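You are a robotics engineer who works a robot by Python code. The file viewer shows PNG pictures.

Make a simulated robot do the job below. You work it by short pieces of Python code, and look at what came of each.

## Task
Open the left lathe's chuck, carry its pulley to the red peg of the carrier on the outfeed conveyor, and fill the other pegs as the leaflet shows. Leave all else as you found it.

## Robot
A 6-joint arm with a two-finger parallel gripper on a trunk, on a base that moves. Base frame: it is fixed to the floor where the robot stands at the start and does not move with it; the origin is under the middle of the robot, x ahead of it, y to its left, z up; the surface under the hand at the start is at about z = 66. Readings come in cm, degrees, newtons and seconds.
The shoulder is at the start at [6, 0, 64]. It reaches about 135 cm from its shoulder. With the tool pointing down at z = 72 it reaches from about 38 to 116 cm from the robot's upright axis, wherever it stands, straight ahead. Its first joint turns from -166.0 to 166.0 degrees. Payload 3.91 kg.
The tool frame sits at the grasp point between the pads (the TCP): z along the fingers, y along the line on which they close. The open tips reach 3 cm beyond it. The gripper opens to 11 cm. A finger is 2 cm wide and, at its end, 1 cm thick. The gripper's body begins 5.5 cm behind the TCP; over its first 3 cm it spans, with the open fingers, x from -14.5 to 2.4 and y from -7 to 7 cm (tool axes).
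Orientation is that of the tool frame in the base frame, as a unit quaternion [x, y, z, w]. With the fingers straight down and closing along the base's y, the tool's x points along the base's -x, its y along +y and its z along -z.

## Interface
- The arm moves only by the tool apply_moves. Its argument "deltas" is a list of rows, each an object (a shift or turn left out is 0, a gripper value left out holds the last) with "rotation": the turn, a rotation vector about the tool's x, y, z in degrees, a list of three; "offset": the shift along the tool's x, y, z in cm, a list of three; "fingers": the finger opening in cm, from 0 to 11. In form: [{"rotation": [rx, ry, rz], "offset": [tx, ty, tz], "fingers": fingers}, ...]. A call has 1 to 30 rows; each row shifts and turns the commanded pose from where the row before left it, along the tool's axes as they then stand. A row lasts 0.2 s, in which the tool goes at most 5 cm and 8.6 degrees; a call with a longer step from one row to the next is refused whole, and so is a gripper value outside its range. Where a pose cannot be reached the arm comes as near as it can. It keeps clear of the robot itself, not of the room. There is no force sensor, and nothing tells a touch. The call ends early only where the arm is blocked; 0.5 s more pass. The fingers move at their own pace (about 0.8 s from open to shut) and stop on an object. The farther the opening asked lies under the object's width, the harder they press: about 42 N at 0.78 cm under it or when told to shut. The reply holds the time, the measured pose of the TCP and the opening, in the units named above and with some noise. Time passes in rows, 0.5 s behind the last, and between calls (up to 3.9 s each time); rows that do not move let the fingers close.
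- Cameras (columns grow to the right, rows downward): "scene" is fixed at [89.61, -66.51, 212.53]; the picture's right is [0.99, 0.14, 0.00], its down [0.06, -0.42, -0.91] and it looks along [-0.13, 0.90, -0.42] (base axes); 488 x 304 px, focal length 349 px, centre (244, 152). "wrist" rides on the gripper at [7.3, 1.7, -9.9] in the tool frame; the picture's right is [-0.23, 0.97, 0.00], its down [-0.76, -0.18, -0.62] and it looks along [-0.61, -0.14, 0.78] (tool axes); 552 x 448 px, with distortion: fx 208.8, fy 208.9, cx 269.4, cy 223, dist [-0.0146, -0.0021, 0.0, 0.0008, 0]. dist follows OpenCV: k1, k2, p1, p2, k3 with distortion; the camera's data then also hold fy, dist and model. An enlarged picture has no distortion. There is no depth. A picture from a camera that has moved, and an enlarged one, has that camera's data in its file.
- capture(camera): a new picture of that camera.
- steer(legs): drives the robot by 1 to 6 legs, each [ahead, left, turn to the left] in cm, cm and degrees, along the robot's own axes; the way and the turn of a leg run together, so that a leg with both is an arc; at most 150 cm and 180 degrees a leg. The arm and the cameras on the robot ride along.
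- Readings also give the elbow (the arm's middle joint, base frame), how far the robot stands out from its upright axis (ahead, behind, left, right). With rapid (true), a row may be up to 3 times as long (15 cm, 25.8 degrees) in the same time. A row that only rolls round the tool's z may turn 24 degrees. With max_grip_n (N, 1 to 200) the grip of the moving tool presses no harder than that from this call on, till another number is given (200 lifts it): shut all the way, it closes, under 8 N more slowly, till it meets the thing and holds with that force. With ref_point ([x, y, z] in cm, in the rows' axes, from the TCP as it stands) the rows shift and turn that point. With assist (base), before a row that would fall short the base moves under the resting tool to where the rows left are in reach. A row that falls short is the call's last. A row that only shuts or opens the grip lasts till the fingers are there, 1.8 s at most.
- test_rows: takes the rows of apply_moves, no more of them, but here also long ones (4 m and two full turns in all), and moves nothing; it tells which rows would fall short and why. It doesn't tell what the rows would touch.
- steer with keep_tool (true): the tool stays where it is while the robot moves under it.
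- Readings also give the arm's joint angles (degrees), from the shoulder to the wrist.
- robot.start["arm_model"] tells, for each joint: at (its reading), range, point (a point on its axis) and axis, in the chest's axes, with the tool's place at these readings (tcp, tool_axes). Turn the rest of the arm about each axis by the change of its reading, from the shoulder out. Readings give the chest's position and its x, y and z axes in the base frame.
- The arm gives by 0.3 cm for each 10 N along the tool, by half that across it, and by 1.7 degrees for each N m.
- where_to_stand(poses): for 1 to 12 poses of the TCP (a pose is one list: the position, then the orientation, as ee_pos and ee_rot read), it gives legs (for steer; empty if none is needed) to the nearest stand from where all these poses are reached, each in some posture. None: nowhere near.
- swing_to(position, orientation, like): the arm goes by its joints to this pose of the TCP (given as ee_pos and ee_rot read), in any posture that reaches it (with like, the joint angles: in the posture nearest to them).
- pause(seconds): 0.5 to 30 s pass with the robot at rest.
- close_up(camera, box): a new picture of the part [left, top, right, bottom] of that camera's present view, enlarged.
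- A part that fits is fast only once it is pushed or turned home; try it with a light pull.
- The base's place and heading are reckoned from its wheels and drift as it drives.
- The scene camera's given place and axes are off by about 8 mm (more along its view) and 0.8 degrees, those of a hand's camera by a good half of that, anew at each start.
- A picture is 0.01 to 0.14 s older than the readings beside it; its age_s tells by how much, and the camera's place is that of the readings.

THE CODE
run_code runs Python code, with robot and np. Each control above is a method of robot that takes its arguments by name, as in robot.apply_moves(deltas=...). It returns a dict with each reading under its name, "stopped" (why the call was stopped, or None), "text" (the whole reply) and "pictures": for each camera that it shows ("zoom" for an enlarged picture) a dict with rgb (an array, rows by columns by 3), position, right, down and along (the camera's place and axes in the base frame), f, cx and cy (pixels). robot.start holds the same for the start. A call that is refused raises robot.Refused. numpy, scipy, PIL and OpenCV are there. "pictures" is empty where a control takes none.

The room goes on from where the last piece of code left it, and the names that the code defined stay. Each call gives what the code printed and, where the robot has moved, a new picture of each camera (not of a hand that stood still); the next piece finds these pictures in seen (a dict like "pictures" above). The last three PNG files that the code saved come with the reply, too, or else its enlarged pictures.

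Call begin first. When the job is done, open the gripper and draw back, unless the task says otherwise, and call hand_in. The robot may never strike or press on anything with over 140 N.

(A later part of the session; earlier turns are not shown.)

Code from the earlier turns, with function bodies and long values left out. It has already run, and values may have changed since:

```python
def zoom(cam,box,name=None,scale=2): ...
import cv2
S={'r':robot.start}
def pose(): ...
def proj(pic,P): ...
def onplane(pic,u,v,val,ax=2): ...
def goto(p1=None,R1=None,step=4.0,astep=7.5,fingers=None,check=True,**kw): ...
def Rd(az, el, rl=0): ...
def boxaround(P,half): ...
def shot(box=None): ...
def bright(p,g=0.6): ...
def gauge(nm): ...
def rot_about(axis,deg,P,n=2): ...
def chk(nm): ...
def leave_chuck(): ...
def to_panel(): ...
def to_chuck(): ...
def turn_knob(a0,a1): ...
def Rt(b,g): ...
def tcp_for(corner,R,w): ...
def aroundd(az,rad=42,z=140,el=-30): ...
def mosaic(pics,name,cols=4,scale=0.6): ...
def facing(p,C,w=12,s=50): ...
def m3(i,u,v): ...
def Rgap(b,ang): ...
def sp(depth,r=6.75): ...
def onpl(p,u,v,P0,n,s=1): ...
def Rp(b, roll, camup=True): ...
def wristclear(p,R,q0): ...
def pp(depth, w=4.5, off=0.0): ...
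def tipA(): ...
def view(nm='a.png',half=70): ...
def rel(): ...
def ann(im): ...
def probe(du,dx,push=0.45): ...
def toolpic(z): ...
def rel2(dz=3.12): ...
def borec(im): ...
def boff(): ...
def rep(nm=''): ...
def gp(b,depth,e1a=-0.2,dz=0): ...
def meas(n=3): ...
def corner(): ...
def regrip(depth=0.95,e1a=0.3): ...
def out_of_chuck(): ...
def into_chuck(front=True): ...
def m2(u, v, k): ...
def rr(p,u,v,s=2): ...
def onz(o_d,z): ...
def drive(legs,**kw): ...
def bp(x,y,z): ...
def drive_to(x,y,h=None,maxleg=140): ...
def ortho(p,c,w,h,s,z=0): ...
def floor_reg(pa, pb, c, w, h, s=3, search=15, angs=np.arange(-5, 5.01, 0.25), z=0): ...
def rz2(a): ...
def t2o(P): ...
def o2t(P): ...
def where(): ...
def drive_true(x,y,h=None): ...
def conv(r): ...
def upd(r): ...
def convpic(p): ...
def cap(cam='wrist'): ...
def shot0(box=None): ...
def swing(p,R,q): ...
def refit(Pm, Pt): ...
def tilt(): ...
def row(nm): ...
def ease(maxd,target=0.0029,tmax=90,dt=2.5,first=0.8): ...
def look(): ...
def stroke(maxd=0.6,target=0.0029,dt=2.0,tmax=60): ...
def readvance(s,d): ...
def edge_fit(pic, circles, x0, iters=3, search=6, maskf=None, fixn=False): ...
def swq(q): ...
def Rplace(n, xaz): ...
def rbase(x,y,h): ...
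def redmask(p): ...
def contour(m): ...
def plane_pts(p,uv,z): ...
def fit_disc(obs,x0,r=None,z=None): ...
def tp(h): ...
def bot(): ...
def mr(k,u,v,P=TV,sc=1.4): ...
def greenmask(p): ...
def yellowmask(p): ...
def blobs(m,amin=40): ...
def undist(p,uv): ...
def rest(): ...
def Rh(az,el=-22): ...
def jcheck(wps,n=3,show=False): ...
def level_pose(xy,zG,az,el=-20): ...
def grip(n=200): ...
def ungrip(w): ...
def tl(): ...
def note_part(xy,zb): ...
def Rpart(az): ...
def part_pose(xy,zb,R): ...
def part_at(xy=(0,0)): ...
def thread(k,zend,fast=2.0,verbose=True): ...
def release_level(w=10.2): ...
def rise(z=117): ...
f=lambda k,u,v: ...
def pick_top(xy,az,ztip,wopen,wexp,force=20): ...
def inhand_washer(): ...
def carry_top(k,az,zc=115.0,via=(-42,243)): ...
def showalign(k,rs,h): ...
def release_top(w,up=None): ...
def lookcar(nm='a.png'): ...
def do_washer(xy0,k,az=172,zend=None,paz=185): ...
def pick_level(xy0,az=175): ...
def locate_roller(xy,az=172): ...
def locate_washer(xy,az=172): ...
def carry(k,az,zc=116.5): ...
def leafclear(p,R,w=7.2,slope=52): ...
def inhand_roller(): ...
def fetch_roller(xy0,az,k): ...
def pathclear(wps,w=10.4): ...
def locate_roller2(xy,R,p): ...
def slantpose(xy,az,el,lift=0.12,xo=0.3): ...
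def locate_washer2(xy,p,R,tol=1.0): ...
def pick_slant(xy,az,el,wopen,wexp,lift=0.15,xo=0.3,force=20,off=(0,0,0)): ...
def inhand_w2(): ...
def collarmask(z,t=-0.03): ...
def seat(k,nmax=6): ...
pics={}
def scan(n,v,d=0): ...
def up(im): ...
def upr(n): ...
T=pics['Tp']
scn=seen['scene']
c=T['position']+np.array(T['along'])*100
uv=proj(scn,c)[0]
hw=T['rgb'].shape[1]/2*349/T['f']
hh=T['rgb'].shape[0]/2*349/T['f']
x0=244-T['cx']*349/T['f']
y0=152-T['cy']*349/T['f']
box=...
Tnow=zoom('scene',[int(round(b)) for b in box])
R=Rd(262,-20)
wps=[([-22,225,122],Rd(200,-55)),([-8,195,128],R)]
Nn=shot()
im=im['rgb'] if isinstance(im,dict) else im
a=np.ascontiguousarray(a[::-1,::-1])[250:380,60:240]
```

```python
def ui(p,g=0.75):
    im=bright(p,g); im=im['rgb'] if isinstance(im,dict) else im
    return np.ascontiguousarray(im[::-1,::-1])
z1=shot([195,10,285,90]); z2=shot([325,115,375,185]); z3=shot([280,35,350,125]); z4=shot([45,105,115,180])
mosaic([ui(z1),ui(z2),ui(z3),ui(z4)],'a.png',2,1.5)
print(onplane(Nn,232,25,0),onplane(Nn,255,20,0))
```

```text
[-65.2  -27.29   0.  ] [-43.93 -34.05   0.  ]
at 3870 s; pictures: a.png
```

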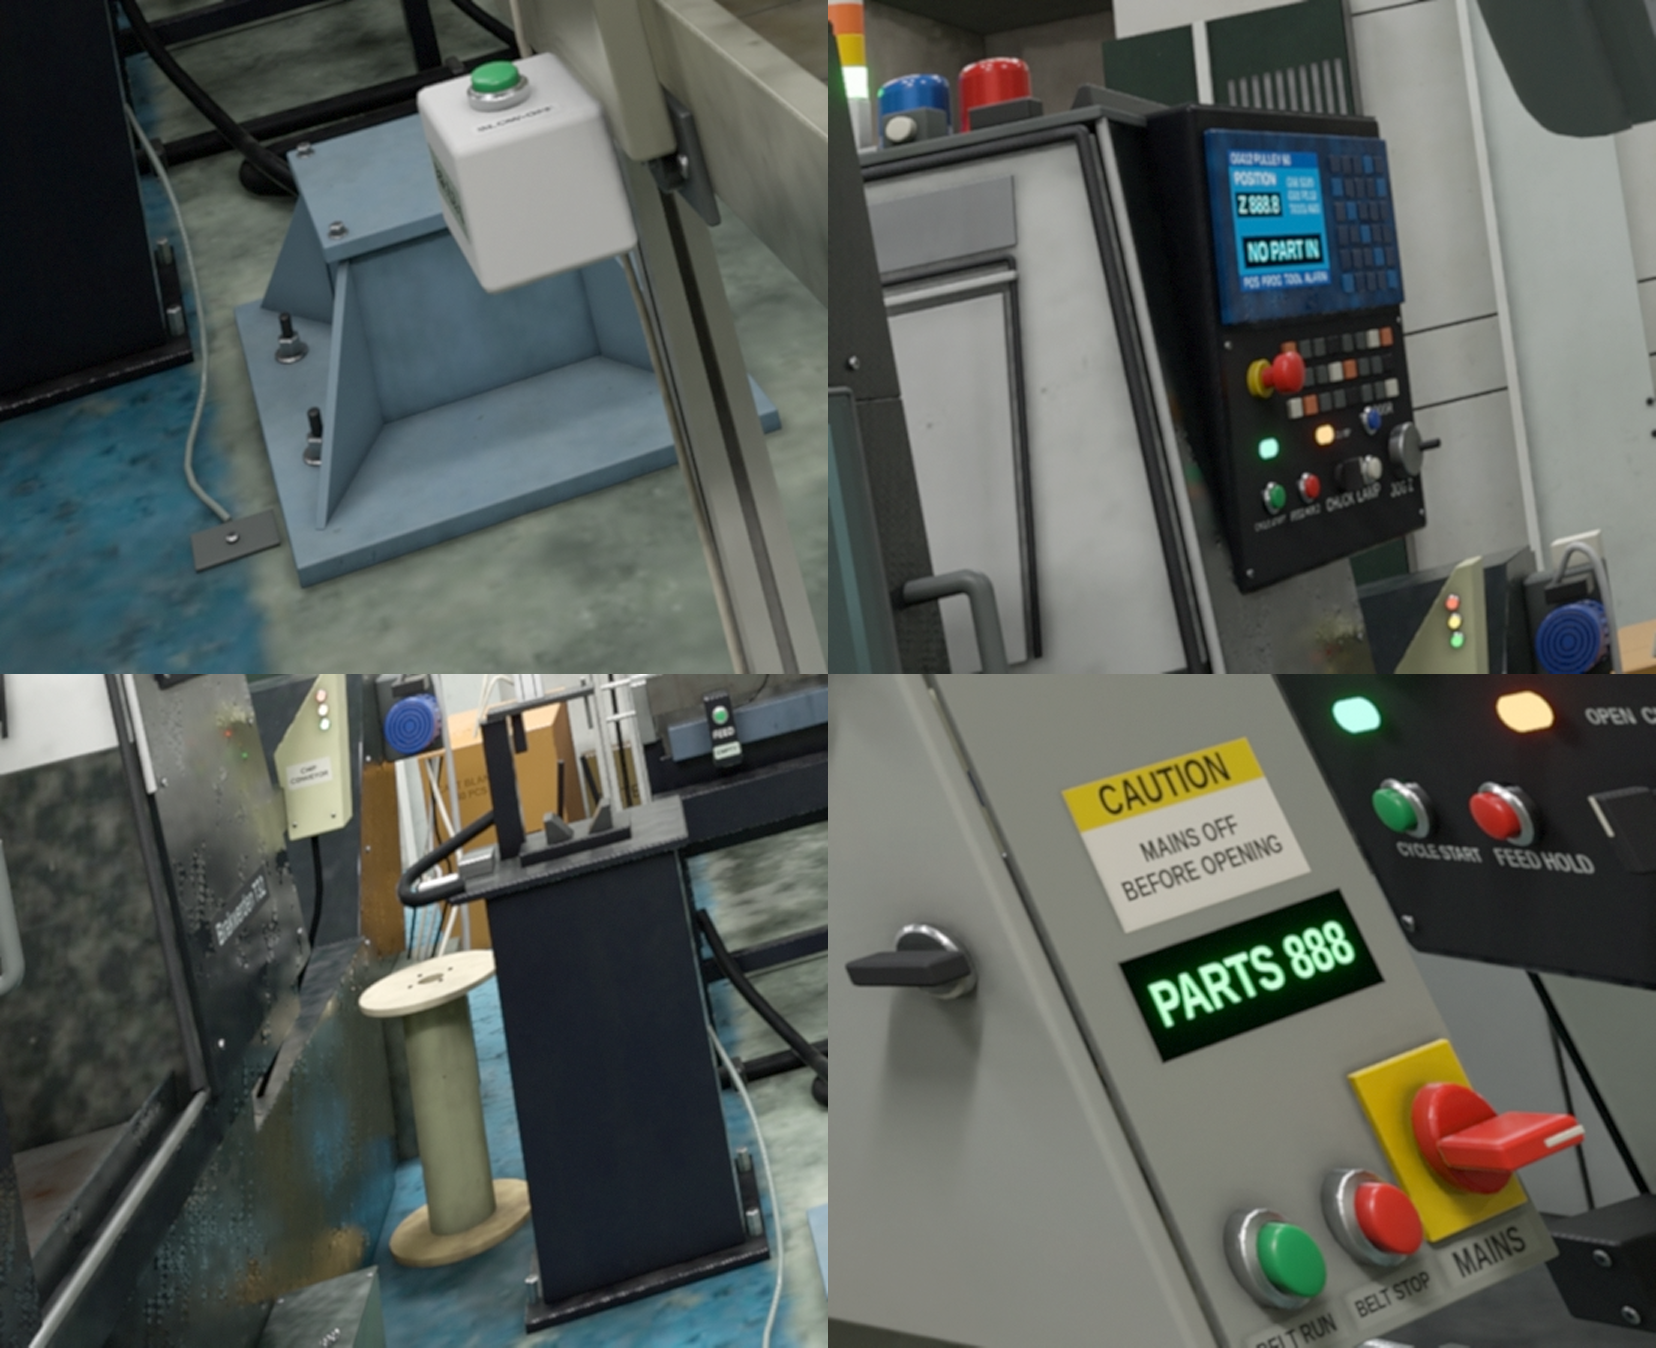

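```python
wps=[([-22,225,124],Rd(200,-55)),([-30,250,122],Rd(180,-62))]
jcheck(wps)
goto(*wps[0],fingers=11); goto(*wps[1]); upd(robot.pause(seconds=3))
zl=shot(boxaround(np.array([-84,270,100]),90))
mosaic([zoom('scene',[94,82,142,124]),zoom('scene',[116,106,164,148]),ui(zl,0.9)],'a.png',3,1.3); print(pose()[0],S['r']['width'])
```

```text
joints [[-49.0, -32.0, 101.0, -16.0, 80.0, 27.0], [10.0, -30.0, 101.0, 5.0, 82.0, -10.0]] max step 9
[-29.51 250.01 121.82] 11.01
at 3879 s; pictures: scene, wrist
```

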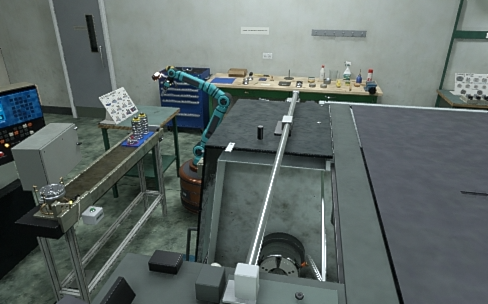

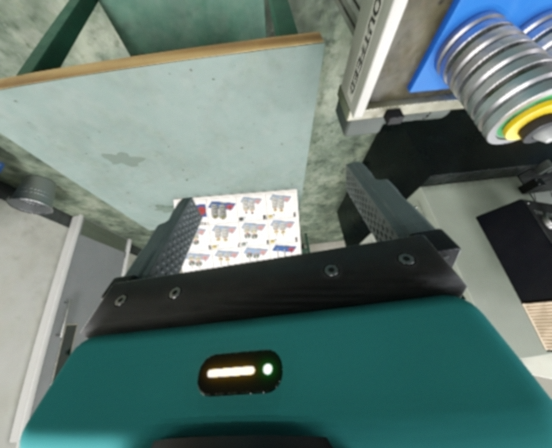

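View /workdir/runs/start0/a.png

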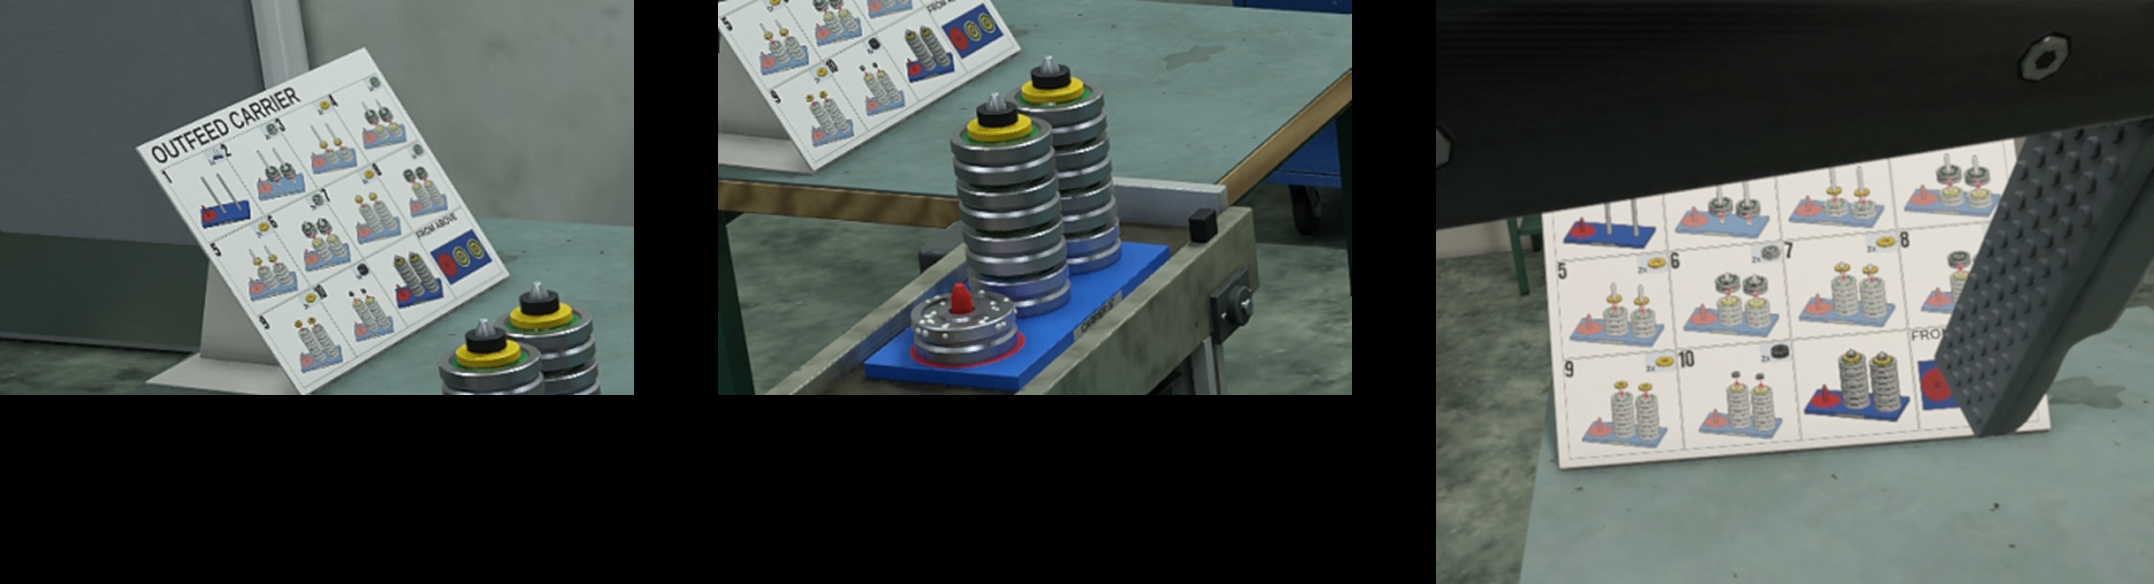

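```python
mosaic([zoom('scene',[94,82,142,124]),zoom('scene',[116,106,164,148]),ui(shot([190,185,305,270]),0.9)],'final.png',3,1.2)
```

```text
at 3879 s; pictures: final.png
```

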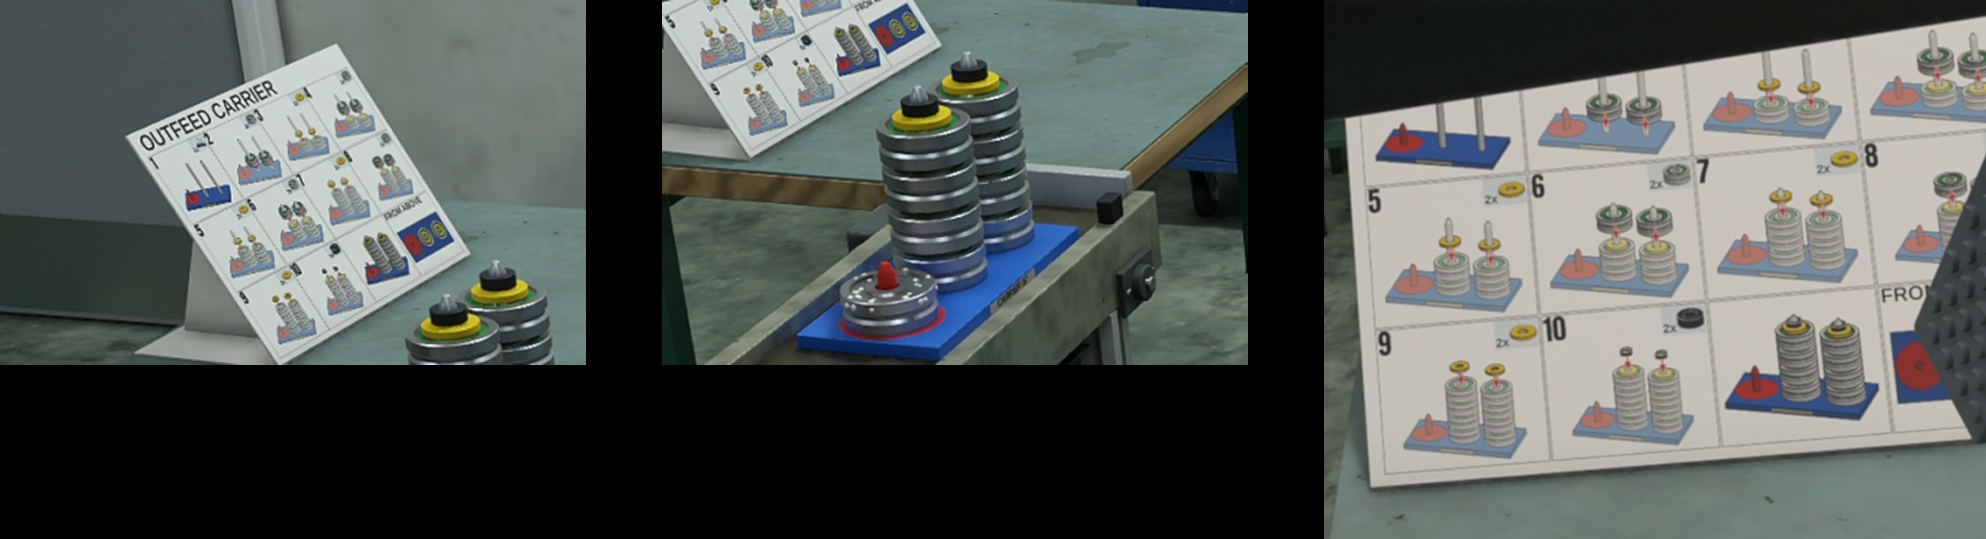

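Request:
hand_in()

```text
Handed in.
```

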